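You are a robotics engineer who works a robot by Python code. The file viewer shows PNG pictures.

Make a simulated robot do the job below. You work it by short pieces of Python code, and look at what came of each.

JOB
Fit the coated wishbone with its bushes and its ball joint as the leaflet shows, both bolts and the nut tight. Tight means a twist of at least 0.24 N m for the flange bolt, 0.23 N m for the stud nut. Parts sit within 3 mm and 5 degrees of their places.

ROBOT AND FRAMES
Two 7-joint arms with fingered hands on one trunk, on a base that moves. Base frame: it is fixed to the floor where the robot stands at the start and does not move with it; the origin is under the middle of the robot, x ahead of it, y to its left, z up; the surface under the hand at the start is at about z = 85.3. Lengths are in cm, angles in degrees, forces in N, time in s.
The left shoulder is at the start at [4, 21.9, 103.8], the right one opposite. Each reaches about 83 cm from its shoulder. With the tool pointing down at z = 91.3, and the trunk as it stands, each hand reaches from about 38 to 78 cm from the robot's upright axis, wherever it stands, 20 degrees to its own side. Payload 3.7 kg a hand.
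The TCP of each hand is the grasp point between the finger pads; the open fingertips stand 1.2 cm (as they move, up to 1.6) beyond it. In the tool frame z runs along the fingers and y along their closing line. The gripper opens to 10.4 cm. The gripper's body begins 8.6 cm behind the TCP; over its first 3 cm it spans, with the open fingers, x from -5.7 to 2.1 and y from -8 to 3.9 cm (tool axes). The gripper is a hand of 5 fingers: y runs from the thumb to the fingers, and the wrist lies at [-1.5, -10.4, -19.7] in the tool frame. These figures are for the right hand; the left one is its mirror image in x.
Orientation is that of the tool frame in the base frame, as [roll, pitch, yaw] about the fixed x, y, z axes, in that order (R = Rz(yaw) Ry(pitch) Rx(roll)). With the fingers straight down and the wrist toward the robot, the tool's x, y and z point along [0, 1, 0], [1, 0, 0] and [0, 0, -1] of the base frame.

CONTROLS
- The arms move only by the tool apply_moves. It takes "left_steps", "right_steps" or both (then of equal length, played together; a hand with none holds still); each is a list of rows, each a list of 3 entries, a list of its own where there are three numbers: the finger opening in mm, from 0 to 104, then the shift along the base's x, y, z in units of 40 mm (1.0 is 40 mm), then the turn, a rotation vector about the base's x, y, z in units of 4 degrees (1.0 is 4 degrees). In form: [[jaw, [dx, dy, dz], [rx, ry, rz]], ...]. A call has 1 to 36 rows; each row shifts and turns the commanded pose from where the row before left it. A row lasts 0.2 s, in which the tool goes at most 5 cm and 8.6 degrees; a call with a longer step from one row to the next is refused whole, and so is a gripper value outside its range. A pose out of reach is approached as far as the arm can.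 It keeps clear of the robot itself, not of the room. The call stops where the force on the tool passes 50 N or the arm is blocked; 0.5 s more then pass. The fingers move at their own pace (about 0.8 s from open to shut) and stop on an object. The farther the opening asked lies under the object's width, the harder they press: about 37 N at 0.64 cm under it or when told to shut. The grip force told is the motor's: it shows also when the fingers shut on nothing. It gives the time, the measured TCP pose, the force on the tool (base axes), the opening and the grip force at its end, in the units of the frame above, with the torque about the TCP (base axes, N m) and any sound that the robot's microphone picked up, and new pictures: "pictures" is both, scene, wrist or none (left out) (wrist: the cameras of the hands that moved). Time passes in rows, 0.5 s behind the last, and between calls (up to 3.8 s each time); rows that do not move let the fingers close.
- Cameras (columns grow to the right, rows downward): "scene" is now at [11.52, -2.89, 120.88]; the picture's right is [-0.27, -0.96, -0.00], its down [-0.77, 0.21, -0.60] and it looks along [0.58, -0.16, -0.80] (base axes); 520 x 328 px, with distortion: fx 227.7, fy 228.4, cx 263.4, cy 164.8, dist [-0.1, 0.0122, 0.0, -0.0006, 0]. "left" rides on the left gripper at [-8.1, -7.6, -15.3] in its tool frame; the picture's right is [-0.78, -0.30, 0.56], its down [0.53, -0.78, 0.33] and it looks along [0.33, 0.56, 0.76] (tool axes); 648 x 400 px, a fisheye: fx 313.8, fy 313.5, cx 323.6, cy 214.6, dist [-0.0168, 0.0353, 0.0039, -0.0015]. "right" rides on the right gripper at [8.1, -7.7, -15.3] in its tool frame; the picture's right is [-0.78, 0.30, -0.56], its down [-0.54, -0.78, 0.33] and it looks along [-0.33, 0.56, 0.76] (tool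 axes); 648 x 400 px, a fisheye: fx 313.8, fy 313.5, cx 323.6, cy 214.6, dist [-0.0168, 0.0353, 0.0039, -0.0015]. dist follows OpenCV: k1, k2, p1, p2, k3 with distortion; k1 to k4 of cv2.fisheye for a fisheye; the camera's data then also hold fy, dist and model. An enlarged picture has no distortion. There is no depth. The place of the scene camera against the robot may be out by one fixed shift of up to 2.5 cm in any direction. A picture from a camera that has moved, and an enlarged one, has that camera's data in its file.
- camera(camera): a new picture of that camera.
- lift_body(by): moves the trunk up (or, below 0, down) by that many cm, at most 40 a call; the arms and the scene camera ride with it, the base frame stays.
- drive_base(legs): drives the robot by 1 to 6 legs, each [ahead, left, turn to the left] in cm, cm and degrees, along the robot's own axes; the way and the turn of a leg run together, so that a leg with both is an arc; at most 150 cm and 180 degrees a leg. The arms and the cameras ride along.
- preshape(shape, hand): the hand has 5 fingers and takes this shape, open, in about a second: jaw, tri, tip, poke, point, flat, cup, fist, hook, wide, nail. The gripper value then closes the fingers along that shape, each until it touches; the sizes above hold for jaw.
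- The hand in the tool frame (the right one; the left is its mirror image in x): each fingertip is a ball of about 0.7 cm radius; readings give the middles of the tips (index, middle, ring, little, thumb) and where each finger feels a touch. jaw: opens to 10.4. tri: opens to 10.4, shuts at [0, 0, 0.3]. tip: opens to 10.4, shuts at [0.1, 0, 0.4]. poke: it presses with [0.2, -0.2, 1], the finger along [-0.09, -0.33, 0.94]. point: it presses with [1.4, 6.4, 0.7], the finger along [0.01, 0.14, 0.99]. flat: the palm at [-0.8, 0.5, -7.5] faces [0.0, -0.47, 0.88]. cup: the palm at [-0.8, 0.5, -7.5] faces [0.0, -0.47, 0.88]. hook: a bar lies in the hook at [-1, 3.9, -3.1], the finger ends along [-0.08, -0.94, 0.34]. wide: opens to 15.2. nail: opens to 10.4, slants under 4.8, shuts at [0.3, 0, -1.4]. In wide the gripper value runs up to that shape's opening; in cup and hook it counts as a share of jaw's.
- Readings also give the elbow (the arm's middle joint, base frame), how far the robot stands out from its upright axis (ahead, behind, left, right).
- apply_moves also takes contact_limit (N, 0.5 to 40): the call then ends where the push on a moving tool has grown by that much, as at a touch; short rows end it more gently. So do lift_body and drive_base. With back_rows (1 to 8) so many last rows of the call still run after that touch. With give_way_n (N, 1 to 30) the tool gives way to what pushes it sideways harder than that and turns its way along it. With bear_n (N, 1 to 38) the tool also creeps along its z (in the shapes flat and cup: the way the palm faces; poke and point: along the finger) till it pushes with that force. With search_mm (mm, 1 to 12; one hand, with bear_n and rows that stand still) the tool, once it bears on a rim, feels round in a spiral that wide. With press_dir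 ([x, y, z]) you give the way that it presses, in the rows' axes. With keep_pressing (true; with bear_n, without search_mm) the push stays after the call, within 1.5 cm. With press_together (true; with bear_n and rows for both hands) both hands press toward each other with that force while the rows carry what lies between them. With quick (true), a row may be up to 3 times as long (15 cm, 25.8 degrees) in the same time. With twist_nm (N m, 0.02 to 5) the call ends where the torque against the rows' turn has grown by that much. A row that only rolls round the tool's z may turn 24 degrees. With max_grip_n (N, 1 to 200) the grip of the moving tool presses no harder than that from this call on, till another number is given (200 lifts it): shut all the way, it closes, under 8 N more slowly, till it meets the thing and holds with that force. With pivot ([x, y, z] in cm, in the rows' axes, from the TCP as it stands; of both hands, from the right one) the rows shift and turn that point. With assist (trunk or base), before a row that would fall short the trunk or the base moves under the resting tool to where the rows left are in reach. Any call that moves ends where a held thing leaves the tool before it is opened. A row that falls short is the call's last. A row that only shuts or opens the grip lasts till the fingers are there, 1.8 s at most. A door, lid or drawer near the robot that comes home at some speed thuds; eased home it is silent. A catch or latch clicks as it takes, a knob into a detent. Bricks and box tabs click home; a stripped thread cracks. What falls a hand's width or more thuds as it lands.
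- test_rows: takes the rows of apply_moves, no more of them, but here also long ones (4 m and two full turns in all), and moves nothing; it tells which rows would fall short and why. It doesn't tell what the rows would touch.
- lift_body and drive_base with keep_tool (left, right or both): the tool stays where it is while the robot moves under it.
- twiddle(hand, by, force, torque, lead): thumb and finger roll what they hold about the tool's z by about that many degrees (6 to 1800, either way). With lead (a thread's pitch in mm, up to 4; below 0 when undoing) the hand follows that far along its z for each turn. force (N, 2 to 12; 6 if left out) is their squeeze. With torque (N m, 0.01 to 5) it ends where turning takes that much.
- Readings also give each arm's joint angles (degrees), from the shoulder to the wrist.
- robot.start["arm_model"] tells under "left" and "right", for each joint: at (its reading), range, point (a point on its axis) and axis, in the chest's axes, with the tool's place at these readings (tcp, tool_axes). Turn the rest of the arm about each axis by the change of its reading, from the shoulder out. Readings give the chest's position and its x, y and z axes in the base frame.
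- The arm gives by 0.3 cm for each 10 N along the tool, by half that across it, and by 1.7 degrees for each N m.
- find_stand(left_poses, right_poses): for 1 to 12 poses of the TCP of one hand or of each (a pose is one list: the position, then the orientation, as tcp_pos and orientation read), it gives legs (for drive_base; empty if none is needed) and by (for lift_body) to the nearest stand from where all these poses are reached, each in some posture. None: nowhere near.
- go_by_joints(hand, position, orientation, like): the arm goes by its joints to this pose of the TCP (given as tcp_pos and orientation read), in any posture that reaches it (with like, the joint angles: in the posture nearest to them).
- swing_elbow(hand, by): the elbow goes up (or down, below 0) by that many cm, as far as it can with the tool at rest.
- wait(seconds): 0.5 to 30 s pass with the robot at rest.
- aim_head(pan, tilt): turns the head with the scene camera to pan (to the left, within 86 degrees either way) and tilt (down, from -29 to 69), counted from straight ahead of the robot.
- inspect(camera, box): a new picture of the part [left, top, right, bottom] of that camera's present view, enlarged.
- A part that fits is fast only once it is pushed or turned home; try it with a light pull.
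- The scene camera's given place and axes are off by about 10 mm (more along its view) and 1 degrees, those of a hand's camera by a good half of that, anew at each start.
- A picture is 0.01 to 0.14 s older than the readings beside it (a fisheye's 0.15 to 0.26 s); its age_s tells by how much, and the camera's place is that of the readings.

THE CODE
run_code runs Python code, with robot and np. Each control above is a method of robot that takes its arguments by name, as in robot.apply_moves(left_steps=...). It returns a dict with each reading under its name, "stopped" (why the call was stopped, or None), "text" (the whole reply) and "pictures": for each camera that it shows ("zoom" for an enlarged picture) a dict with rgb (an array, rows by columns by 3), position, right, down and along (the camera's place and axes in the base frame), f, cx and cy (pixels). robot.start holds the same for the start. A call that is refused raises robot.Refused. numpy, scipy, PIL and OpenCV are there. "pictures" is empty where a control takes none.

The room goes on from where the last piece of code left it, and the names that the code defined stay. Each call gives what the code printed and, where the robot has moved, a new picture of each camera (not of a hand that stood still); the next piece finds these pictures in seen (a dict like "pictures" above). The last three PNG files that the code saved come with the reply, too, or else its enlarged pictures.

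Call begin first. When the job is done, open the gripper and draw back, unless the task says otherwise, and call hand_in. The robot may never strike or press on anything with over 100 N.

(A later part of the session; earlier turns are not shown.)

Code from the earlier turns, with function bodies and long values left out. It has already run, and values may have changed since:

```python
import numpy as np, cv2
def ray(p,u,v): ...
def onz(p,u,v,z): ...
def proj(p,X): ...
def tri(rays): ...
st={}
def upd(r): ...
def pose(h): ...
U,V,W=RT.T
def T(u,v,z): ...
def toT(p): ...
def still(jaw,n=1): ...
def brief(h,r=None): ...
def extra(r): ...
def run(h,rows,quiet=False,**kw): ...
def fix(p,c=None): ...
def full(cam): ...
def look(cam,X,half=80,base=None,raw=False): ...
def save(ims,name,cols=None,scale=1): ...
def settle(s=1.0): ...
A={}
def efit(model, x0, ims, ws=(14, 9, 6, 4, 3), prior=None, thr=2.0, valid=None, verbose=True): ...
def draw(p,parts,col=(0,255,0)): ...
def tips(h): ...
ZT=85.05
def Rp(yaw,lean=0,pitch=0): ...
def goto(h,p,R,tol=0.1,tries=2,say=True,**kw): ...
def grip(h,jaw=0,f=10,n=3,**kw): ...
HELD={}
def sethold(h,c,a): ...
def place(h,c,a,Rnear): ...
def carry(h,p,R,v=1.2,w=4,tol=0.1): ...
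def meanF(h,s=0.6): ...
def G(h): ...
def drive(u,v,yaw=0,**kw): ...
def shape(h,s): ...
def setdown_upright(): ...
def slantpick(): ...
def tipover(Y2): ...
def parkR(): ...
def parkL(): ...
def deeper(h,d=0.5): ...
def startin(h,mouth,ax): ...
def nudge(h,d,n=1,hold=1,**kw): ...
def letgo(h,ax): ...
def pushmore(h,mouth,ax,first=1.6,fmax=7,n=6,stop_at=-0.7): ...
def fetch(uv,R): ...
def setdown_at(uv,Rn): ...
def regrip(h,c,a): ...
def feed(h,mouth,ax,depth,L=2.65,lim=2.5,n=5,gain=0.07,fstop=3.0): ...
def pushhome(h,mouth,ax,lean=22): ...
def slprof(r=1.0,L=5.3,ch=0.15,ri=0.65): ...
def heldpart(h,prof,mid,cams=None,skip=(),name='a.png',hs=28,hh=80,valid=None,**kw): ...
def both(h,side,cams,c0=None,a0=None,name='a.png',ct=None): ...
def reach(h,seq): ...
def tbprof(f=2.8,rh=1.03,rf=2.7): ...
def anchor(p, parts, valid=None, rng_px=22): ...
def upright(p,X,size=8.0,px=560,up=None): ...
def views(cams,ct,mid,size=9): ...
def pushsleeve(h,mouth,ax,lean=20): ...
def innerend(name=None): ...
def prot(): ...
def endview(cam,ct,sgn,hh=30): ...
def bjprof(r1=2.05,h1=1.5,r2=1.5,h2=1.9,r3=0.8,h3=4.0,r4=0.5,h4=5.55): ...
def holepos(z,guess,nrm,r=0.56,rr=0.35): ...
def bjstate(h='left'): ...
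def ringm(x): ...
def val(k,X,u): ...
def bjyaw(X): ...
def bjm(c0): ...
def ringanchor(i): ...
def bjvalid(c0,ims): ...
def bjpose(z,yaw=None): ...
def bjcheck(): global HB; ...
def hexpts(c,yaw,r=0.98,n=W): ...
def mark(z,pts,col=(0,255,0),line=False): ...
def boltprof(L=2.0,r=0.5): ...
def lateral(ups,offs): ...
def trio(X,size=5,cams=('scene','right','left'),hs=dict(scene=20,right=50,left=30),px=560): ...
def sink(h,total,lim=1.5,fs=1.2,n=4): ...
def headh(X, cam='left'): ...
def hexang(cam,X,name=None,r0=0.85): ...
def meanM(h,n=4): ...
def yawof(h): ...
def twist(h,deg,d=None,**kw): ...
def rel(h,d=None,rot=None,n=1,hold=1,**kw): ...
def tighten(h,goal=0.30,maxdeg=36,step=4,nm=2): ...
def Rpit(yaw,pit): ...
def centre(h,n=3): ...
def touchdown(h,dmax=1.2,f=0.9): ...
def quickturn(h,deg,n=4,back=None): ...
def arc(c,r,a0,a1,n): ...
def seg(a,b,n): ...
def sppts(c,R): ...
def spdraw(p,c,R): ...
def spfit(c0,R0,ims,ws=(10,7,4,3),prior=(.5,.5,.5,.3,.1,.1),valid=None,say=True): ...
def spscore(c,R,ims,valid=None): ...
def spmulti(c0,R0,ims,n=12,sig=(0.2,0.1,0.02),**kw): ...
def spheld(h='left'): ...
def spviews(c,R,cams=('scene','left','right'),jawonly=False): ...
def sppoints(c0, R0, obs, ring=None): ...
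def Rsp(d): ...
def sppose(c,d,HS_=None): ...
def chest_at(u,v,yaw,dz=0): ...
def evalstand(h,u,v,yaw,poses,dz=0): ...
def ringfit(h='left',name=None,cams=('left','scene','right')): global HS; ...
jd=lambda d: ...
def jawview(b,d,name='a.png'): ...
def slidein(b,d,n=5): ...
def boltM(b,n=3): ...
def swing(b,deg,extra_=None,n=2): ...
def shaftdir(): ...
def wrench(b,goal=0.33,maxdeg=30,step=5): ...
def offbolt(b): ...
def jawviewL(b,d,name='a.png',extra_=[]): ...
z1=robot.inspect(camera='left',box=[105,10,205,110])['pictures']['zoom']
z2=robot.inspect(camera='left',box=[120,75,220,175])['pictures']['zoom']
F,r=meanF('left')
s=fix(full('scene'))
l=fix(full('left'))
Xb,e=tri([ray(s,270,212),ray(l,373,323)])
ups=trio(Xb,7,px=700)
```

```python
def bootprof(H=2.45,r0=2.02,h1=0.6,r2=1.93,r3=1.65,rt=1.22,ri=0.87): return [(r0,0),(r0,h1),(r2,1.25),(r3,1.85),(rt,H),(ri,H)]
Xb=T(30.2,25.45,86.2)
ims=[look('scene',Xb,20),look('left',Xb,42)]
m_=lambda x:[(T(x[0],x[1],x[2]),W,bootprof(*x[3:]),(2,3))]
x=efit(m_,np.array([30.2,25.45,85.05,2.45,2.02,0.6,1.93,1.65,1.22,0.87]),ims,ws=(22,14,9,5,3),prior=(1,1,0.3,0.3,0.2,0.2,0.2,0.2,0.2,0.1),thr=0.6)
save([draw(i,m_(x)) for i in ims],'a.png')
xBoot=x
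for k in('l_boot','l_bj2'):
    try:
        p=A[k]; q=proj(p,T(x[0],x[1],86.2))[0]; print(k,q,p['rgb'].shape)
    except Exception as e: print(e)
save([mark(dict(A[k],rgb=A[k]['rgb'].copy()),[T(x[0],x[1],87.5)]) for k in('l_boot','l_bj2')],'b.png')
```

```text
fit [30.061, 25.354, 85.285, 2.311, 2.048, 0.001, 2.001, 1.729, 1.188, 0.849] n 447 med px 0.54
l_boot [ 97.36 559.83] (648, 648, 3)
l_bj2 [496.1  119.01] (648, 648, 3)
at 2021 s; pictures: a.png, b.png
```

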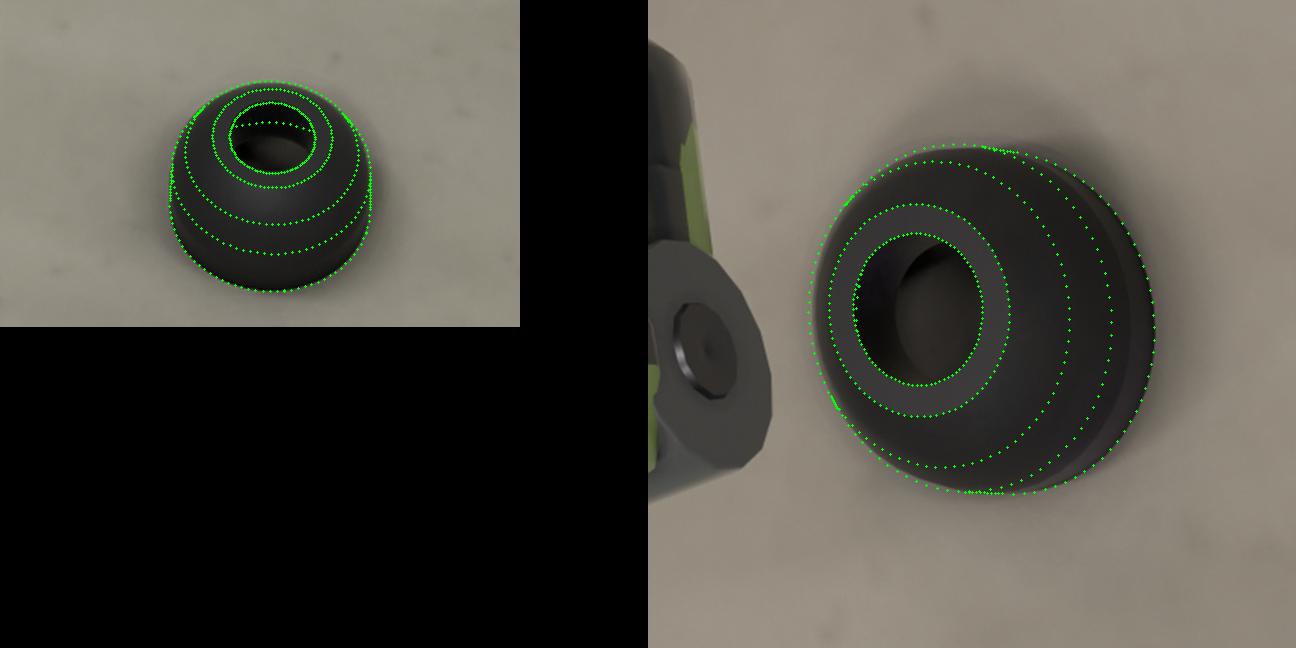

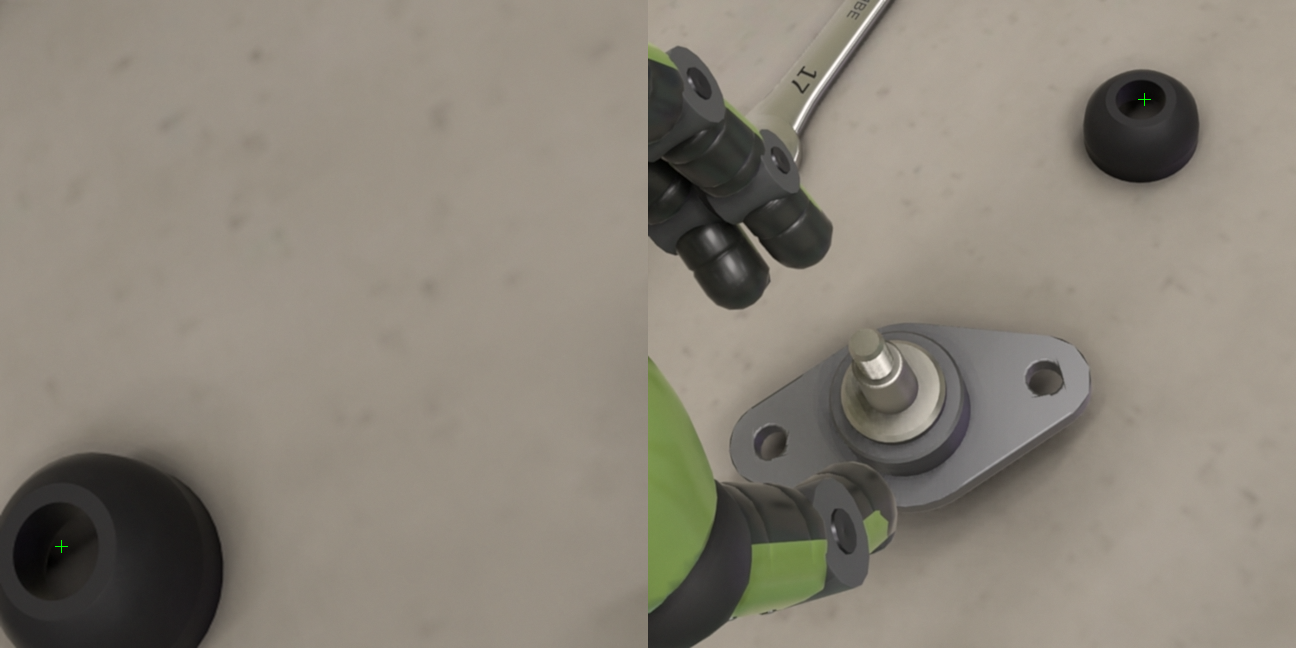

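```python
BOOT=bootprof(2.35,2.04,0.6,1.99,1.72,1.19,0.85)
Xboot=T(30.1,25.4,ZT)
shape('left','tri'); run('left',still(58,4),quiet=True); print(st['left_fingertips'],st['left_opening'])
run('left',still(42,4),quiet=True); tp=np.array(st['left_fingertips']); print(tp.tolist(),st['left_opening'])
run('left',still(58,4),quiet=True)
Rb=Rp(0)
xm=((tp[0,0]+tp[1,0])/2+tp[4,0])/2; print(xm)
pg=Xboot-Rb@np.array([xm,0,0])+1.3*W
goto('left',pg+4.5*W,Rb); goto('left',pg+1.0*W,Rb,v=1)
settle(0.7)
ups=trio(Xboot+1.2*W,10,cams=('scene','left'),px=700)
for u_ in ups: mark(u_,[Xboot+2.35*W]); mark(u_,tips('left')[[0,1,4]],(255,0,0))
save(ups,'a.png')
```

```text
[[-0.81, 3.66, 0.38], [0.75, 3.6, 0.42], [2.55, -0.68, -5.47], [3.63, -0.8, -6.28], [-0.02, -3.62, 0.33]] 5.72
[[-0.78, 2.79, 0.42], [0.86, 2.79, 0.43], [2.55, -0.68, -5.47], [3.59, -0.79, -6.08], [0.0, -3.0, 0.26]] 4.19
0.01999999999999999
left at [30.15 25.36 90.91] err 0.08 cm 0.3 deg [ 68.  48. -79. 126.  38. -85.  77.] F [-0.31  0.32 -0.2 ] 
left at [30.15 25.29 87.22] err 0.17 cm 0.2 deg [ 63.  47. -82. 124.  32. -82.  78.] F [0.32 0.31 0.4 ]
at 2032 s; pictures: scene, left, a.png
```

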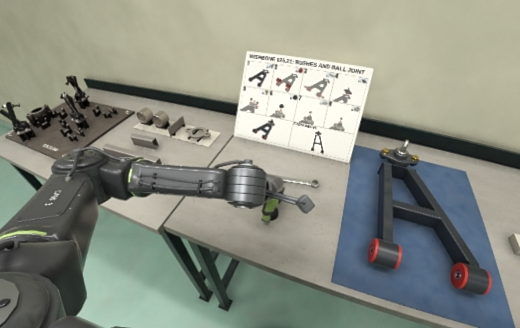

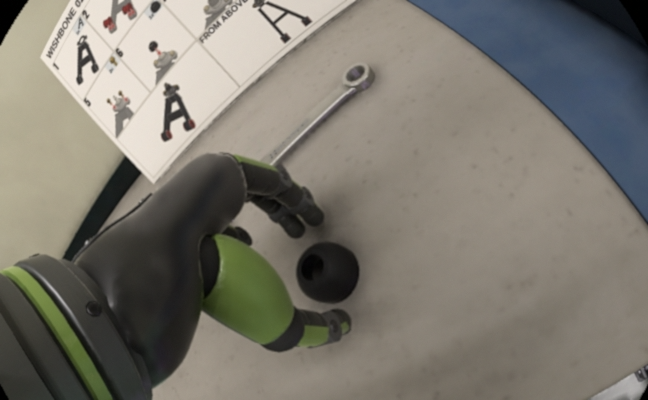

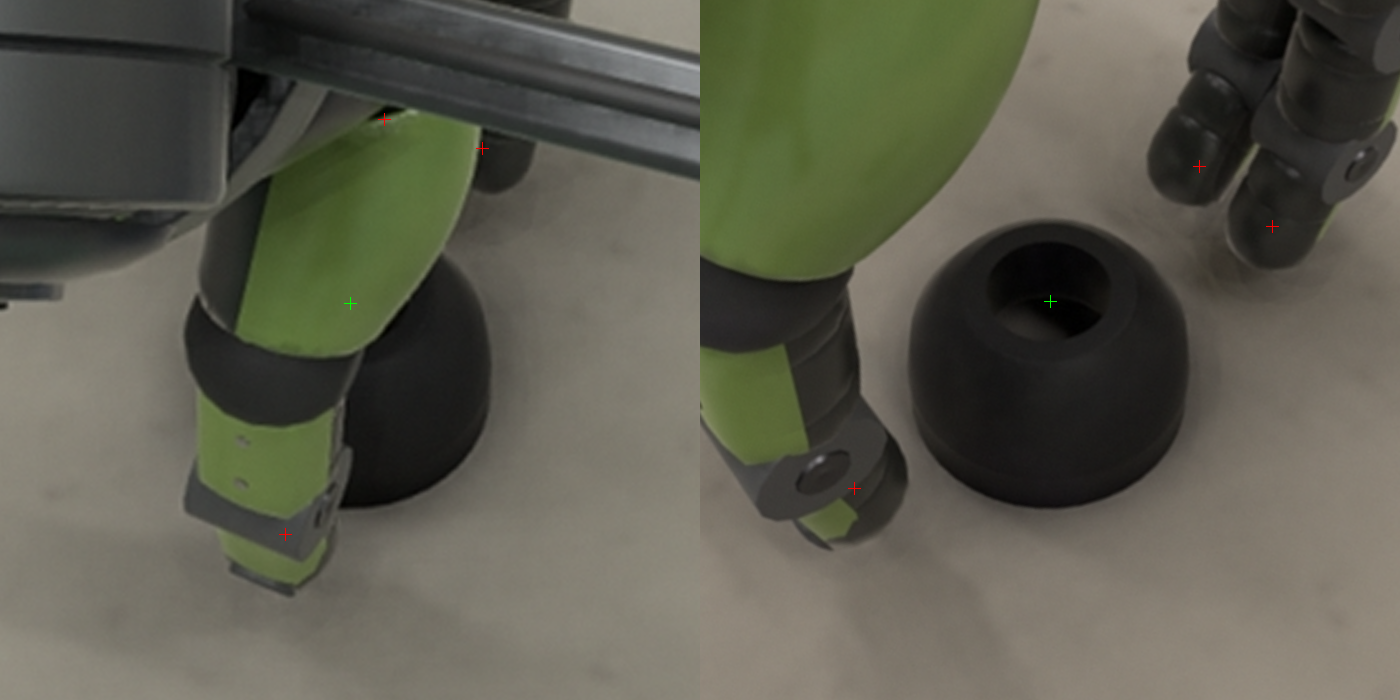

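```python
run('left',still(48,3),quiet=True)
touchdown('left',1.4)
rel('left',0.1*W); F,r=meanF('left'); print(toT(F),toT(pose('left')[0]))
grip('left',0,5,4)
centre('left',2)
print(st['left_fingertips'],st.get('left_touch'))
sethold('left',Xboot,W); print(HELD['left'])
rel('left',1.0*W,n=4); settle(0.7); brief('left')
c,a=heldpart('left',BOOT,1.2,cams=('left',),skip=(2,3),hh=46,thr=0.7)
```

```text
touch: TCP [30.18 25.25 86.21] [0.43 0.44 1.92] [None, [1.31, 2.96, 1.15], None, None, [-0.39, -3.55, 1.15]]
[-0.05  0.1   0.42] [30.19 25.25 86.22]
left t 2041.3 T [30.15 25.23 86.24] F [ 0.22 -0.04  0.6 ] M [0.01 0.   0.02] open 3.41 grip 3.0 z [ 0.01 -0.01 -1.  ] y [ 1.   -0.    0.01] stop None
   > left_mean force: [-0.19, -0.2, 0.45]
   > left_touch: [[-0.67, 1.8, 0.33], [0.7, 1.91, 0.43], -, -, [0.13, -2.14, 0.49]]
   > right_mean force: [-0.19, -0.01, 0.02]
   > left joints allow a turn about the tool's z of: [230.0, -100.0]
   tips [-0.87, 2.17, 0.43] [0.02, -2.67, 0.31]
   centre: F [-0.1   0.11  0.49] pinch middle y -0.25 [-0.87  2.17  0.43] [ 0.02 -2.67  0.31]
[[-0.87, 2.17, 0.43], [0.87, 2.4, 0.39], [2.5, -0.55, -6.11], [3.64, -0.71, -6.7], [0.02, -2.67, 0.31]] [[-0.65, 1.74, 0.37], [0.69, 1.89, 0.45], None, None, [0.15, -2.11, 0.53]]
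(array([ 0.18, -0.06,  1.19]), array([-0.01,  0.01, -1.  ]))
left t 2043.7 T [30.34 25.25 87.25] F [-0.46 -0.56 -0.6 ] M [ 0.03  0.01 -0.02] open 3.41 grip 3.6 z [ 0.01 -0.01 -1.  ] y [ 1.   -0.    0.01] stop None
   scores [np.float32(7.66), np.float32(5.83), np.float32(5.29), np.float32(4.33), np.float32(4.11), np.float32(3.98), np.float32(3.86), np.float32(3.69)] best [-0.26 -0.19 -0.01  0.02 -0.06]
part [30.09 25.17 86.05] [0.05 0.03 1.  ] in tool [-0.08 -0.25  1.2 ] [ 0.03  0.05 -1.  ]
at 2044 s; pictures: scene, left, a.png
```

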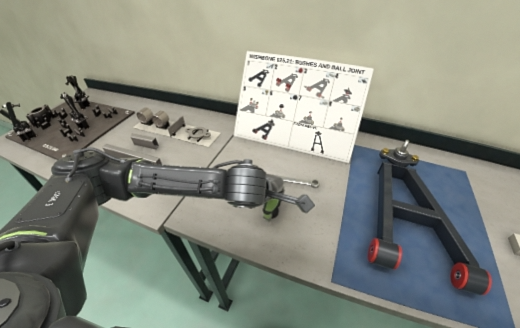

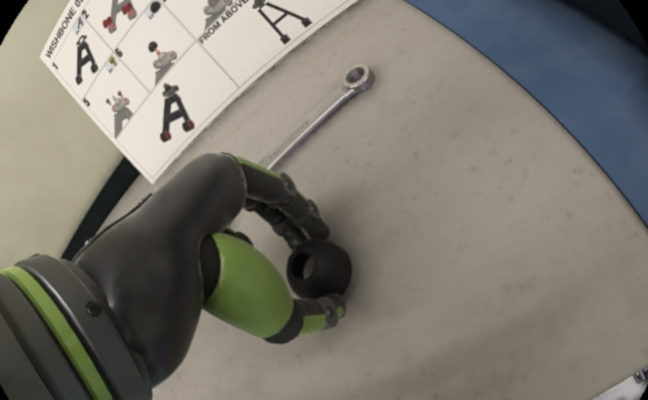

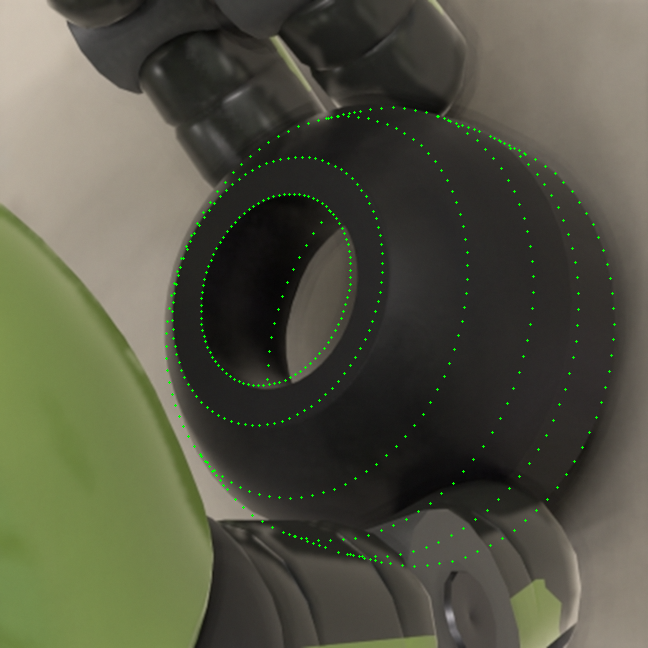

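```python
grip('left',0,7,3)
rel('left',1.5*W,n=4); settle(1.5)
c,a=heldpart('left',BOOT,1.2,cams=('left',),skip=(2,3),hh=46,thr=0.7)
print(st['left_fingertips'],st.get('left_touch'))
```

```text
left t 2044.5 T [30.3  25.24 87.26] F [0.42 0.34 0.  ] M [-0.02 -0.04 -0.01] open 3.26 grip 5.2 z [ 0.01 -0.01 -1.  ] y [ 1.   -0.    0.01] stop None
   > left_mean force: [-0.36, 0.12, -0.71]
   > left_touch: [[-0.79, 1.71, 0.56], [0.64, 1.81, 0.5], -, -, [0.11, -1.96, 0.37]]
   > right_mean force: [0.16, -0.14, 0.19]
   > left joints allow a turn about the tool's z of: [230.0, -100.0]
   tips [-0.87, 2.33, 0.45] [0.02, -2.67, 0.31]
   scores [np.float32(4.53), np.float32(4.11), np.float32(3.61), np.float32(3.42), np.float32(3.24), np.float32(3.22), np.float32(2.86), np.float32(2.23)] best [ 0.01  0.09 -0.03 -0.02 -0.02]
part [29.95 25.31 87.42] [0.08 0.03 1.  ] in tool [ 0.01 -0.27  1.22] [ 0.02  0.08 -1.  ]
[[-0.87, 2.33, 0.45], [0.87, 2.4, 0.39], [2.58, -0.51, -6.21], [3.7, -0.5, -6.92], [0.02, -2.67, 0.31]] [[-0.78, 1.74, 0.5], [0.71, 1.89, 0.47], None, None, [0.12, -2.04, 0.43]]
at 2047 s; pictures: scene, left, a.png
```

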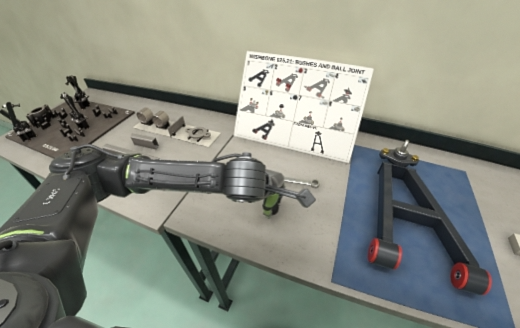

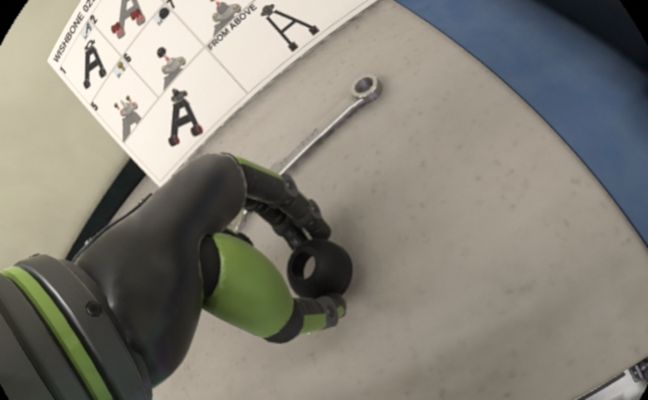

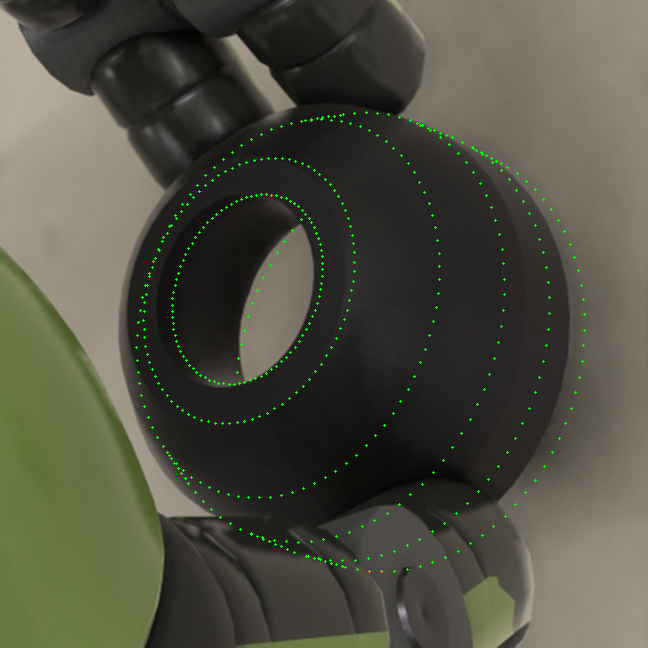

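```python
carry('left',T(31,25,103),Rp(0),v=1.5)
drive(-3,-13.4)
upd(robot.aim_head(pan=3,tilt=34))
brief('left'); brief('right')
SIDE_R=[(T(60,-40,102),Rp(0,10)),(T(62,-38,104),Rp(45,-30)),(T(66,-30,104),Rp(85,-70)),(T(69.9,-22.5,101.5),Rp(124,-85))]
ok=reach('right',SIDE_R); print(ok)
if ok:
    for p_,R_ in SIDE_R: goto('right',p_,R_,tries=0)
settle(0.7)
ups=trio(T(59.75,-6.8,95),8,px=640); save(ups,'a.png')
```

```text
left at [ 30.93  24.98 102.9 ] err 0.12 cm 0.6 deg [ 80.  45. -68. 126.  56. -97.  73.] F [ 0.69 -0.21  0.4 ] 
   opening changed 3.24 3.39
base (array([ -3.45, -13.42]), -0.10000000000000142) None
   > left_touch: [[-0.73, 1.89, 0.47], [0.71, 1.91, 0.55], -, -, [0.06, -2.11, 0.37]]
left t 2055.1 T [ 41.74   0.72 103.  ] F [ 0.12 -0.07 -0.2 ] M [-0.01  0.04  0.01] open 3.44 grip 4.9 z [ 0. -0. -1.] y [1.   0.01 0.  ] stop None
right t 2055.1 T [ 39.52 -48.04 104.09] F [ 0.64  0.3  -0.1 ] M [ 0.02 -0.03 -0.03] open 2.4 grip 0.1 z [ 0.01 -0.   -1.  ] y [1.   0.01 0.01] stop None
every row is in reach
right fingertips at the last pose, as now bent (base frame): [[60.3, -40.0, 101.4], [56.2, -43.7, 102.7], [55.6, -44.2, 104.4], [55.1, -44.6, 105.6], [61.4, -43.9, 101.4]]
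True
right at [ 60.27 -40.02 102.06] err 0.28 cm 0.3 deg [ 81.  47. -68.  78.  69. -67.  34.] F [-0.82 -0.04 -0.6 ] 
right at [ 61.89 -38.01 104.05] err 0.12 cm 0.1 deg [ 88.  44. -77.  84.  64. -60. -12.] F [-0.35  0.1   0.3 ] 
right at [ 65.9  -29.84 103.94] err 0.20 cm 0.4 deg [ 81.  46. -86.  88.  54. -15. -46.] F [-0.01  1.04 -0.4 ] 
right at [ 70.11 -22.49 101.43] err 0.22 cm 0.3 deg [  87.   17. -128.   27.   38.   66.  -17.] F [-0.68 -0.52 -0.4 ]
at 2066 s; pictures: scene, right, left, a.png
```

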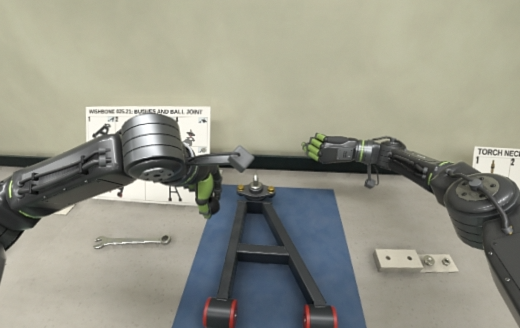

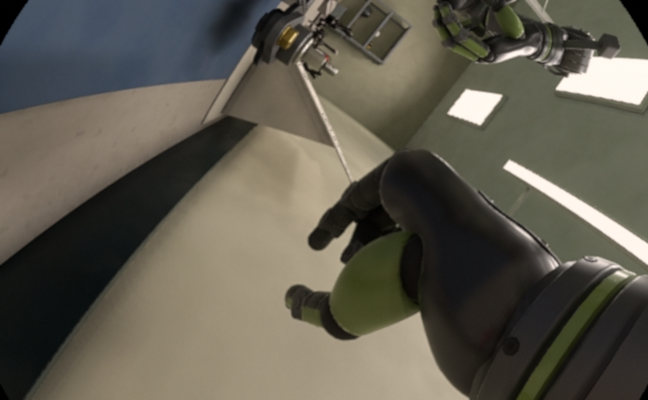

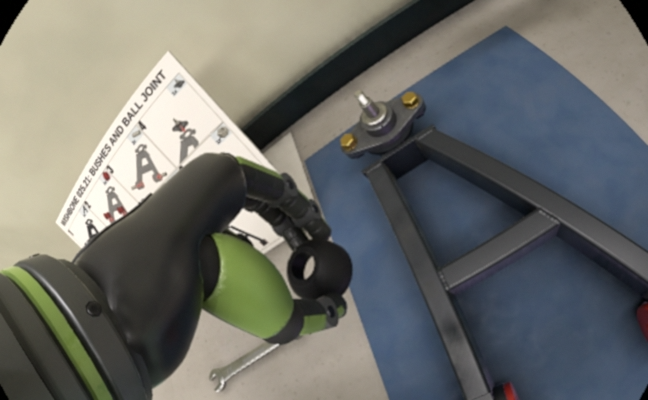

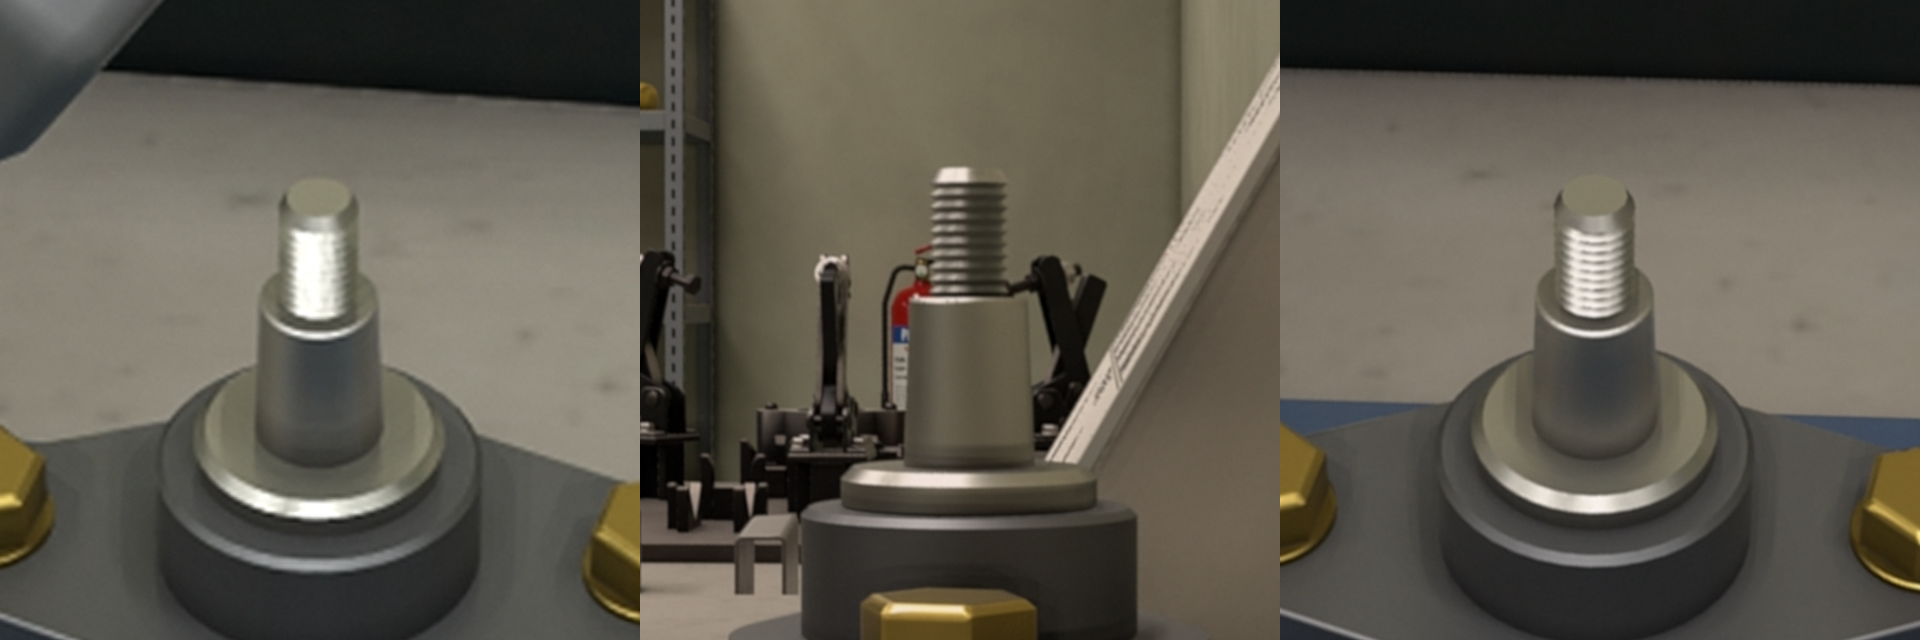

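```python
XST,e=tri([ray(ups[0],319,197),ray(ups[1],329,168),ray(ups[2],314,193)]); print(toT(XST),e)
HELD['left']=(np.array([0.0,-0.2,1.2]),np.array([0,0,-1.]))
p_,R_=place('left',XST+0.6*W,W,Rp(0))
print(reach('left',[(p_+3*W,R_),(p_,R_),(p_-5*W,R_)]))
carry('left',p_+3*W,R_,v=1.5); carry('left',p_,R_,v=0.8)
settle(0.8)
ups=trio(XST+0.3*W,8,px=640); save(ups,'a.png')
```

```text
[59.87 -6.75 96.9 ] [0.04599213542532417, 0.005785529675504277, 0.050249087718658256]
every row is in reach
left fingertips at the last pose, as now bent (base frame): [[57.2, -25.8, 93.4], [58.0, -24.2, 93.4], [55.7, -21.8, 100.2], [55.9, -20.6, 100.7], [52.9, -23.6, 93.4]]
True
left at [ 60.02  -6.73 101.69] err 0.05 cm 0.2 deg [ 84.  19. -72.  76.  50. -82.  54.] F [-0.59 -0.81  0.  ] 
left at [60.08 -6.79 98.66] err 0.06 cm 0.1 deg [ 81.  19. -73.  76.  48. -80.  54.] F [-0.74  0.71 -0.4 ]
at 2074 s; pictures: scene, left, a.png
```

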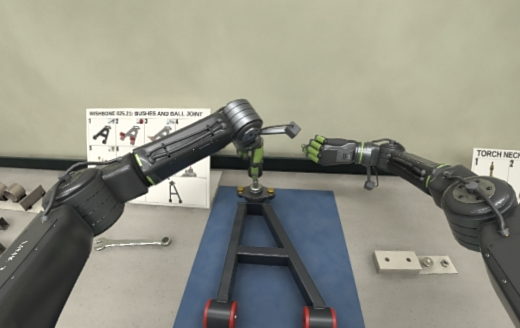

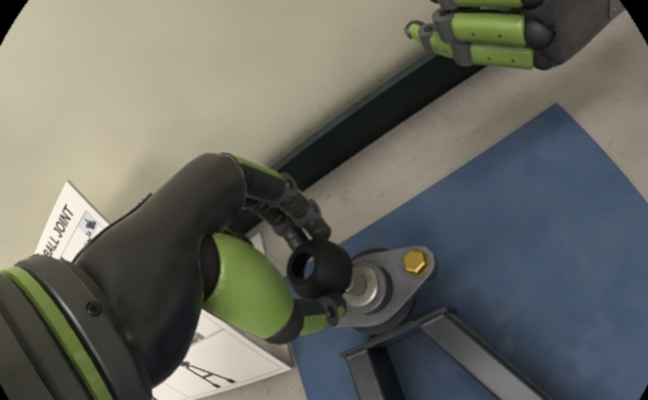

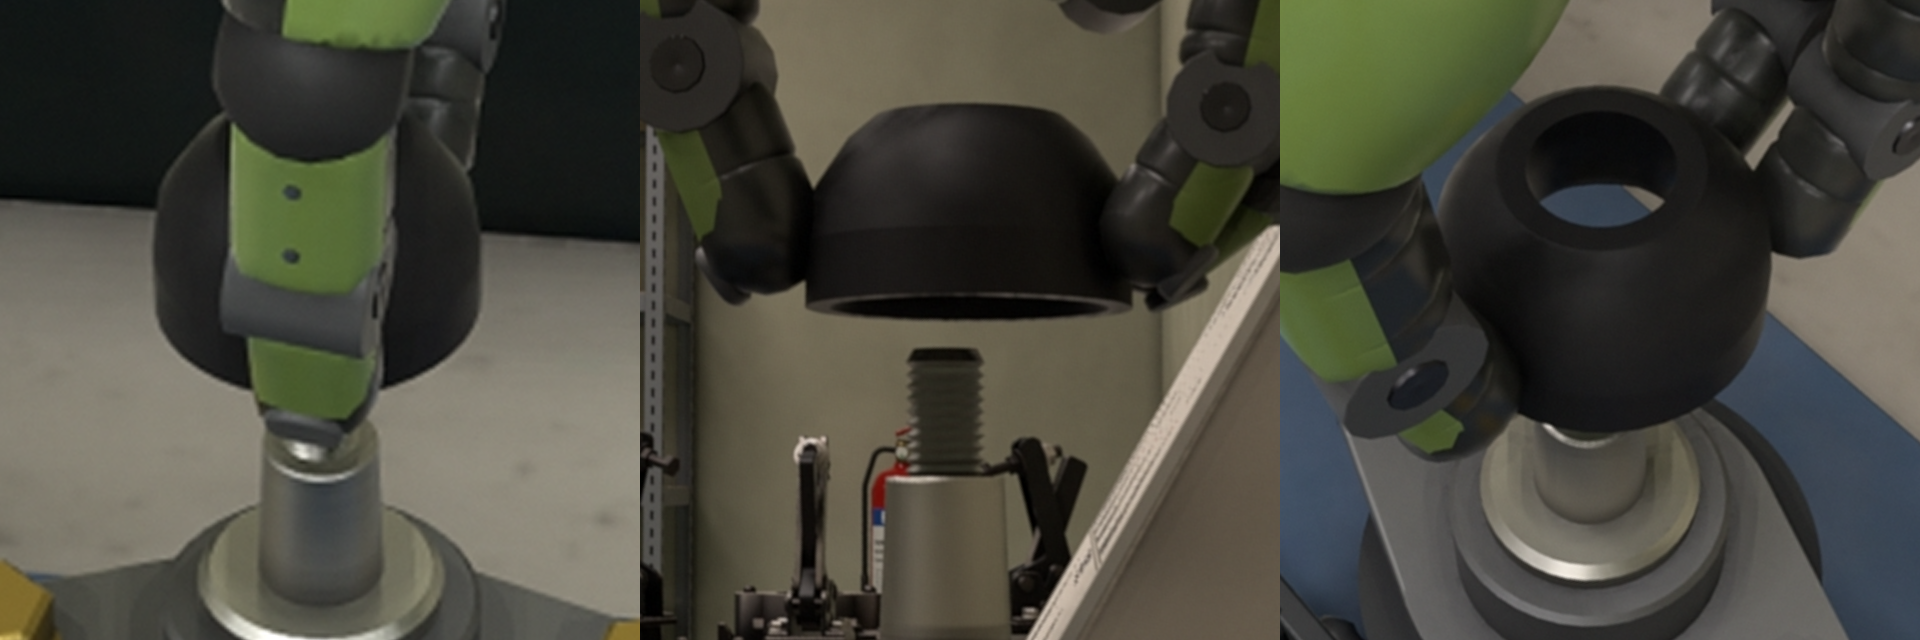

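```python
d=lateral(ups,[0.04,-0.30,-0.2]); rel('left',d,n=2)
sink('left',3.0)
settle(0.6)
ups=trio(XST-1.5*W,8,px=640); save(ups,'a.png')
```

```text
offset [-0.31 -0.06] resid [-0.01 -0.01  0.02]
   down 3.01 TCP [59.93 -6.96 95.6 ] F [-0.1  -0.17 -0.32] open 3.42  []
at 2081 s; pictures: scene, left, a.png
```

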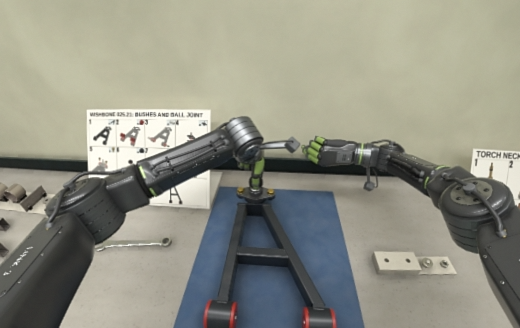

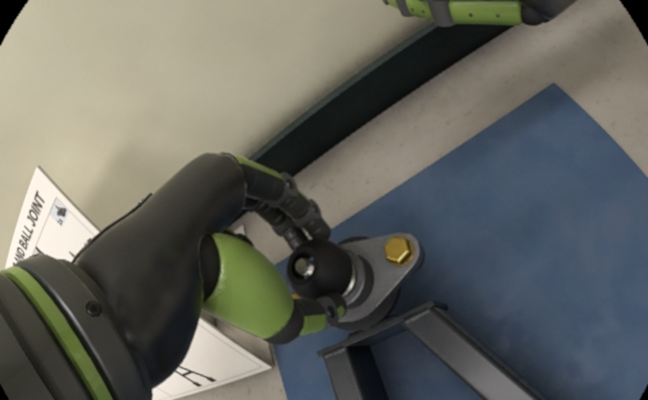

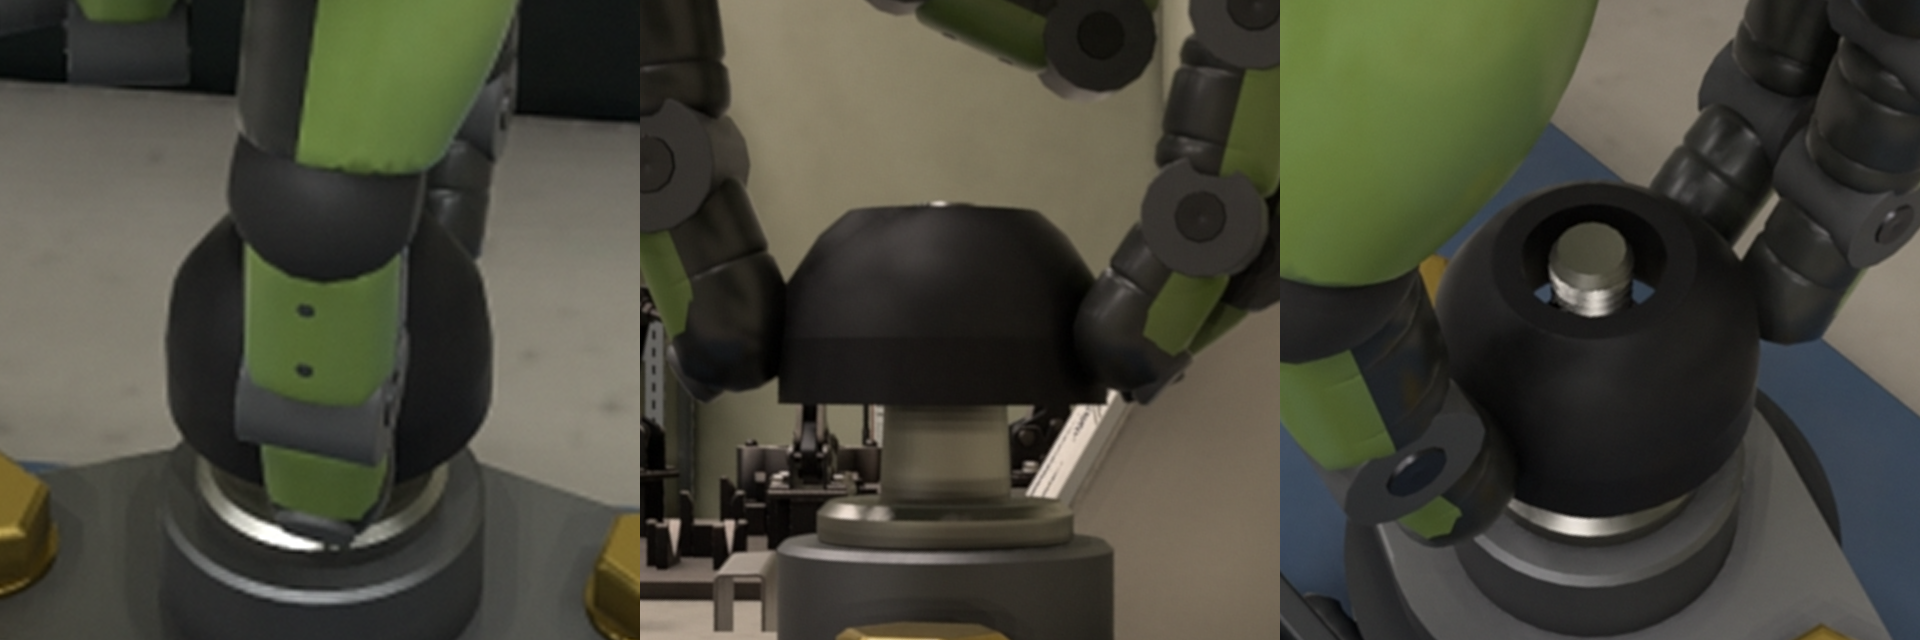

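```python
d=lateral(ups,[-0.075,0.04,-0.06]); rel('left',d,n=1)
sink('left',1.9,lim=2.0,fs=1.5)
settle(0.6)
ups=trio(XST-2.8*W,8,px=640); save(ups,'a.png')
```

```text
offset [0.03 0.09] resid [-0.01 -0.01  0.02]
   down 1.63 TCP [59.79 -7.   93.97] F [ 0.19 -1.07  1.52] open 3.42 stop []
at 2086 s; pictures: scene, left, a.png
```

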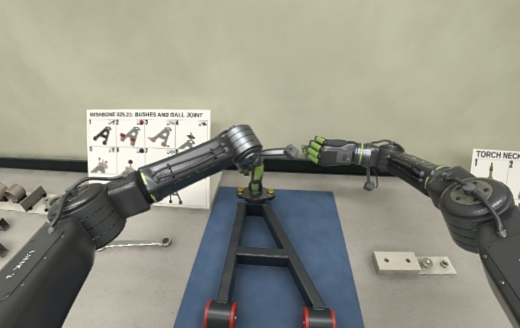

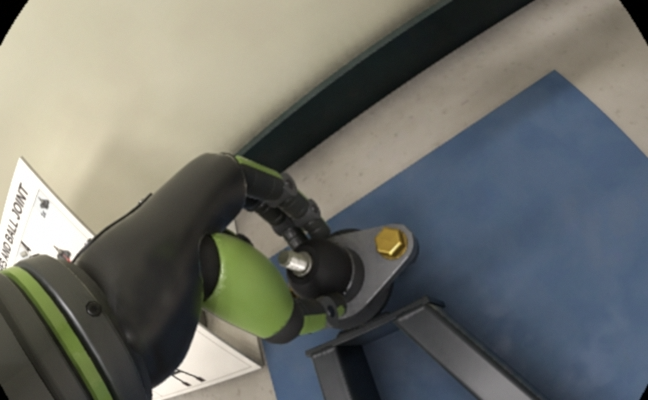

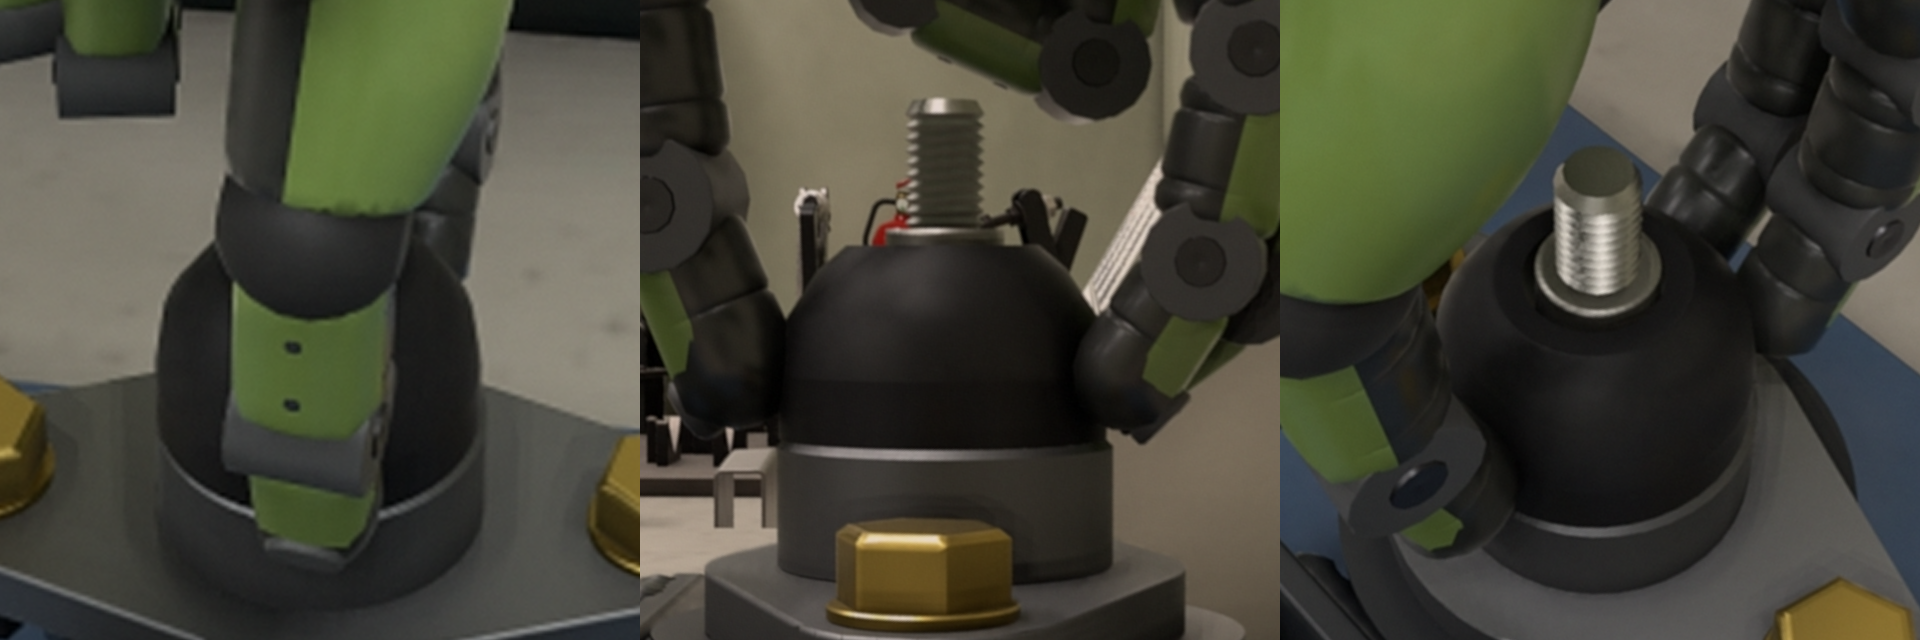

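```python
for k in range(3):
    r=rel('left',-0.09*W-0.02*V*(k==0)); hd=[l for l in r['text'].split('\n') if 'heard' in l]; F,r=meanF('left'); print(toT(pose('left')[0]),toT(F),hd,[l for l in r['text'].split('\n') if 'heard' in l])
    if F@W>4.5: break
rel('left',0.2*W); F,r=meanF('left'); print(toT(F))
r=run('left',still(44,2)+still(54,3),quiet=True); F,r=meanF('left'); print(toT(F),r.get('left_touch'))
rel('left',6.5*W,n=10)
settle(0.7)
ups=trio(XST-2.8*W,8,px=640); save(ups,'a.png')
```

```text
[59.8  -7.06 93.93] [ 0.08 -0.49  2.26] [] []
[59.8  -6.94 93.88] [ 1.84 -0.93  3.85] ['heard: snap'] []
[59.8  -6.94 93.88] [ 1.7  -1.21  3.65] [] []
[-0.19 -1.02  1.78]
[ 0.4  -0.45  0.13] None
at 2097 s; pictures: scene, left, a.png
```

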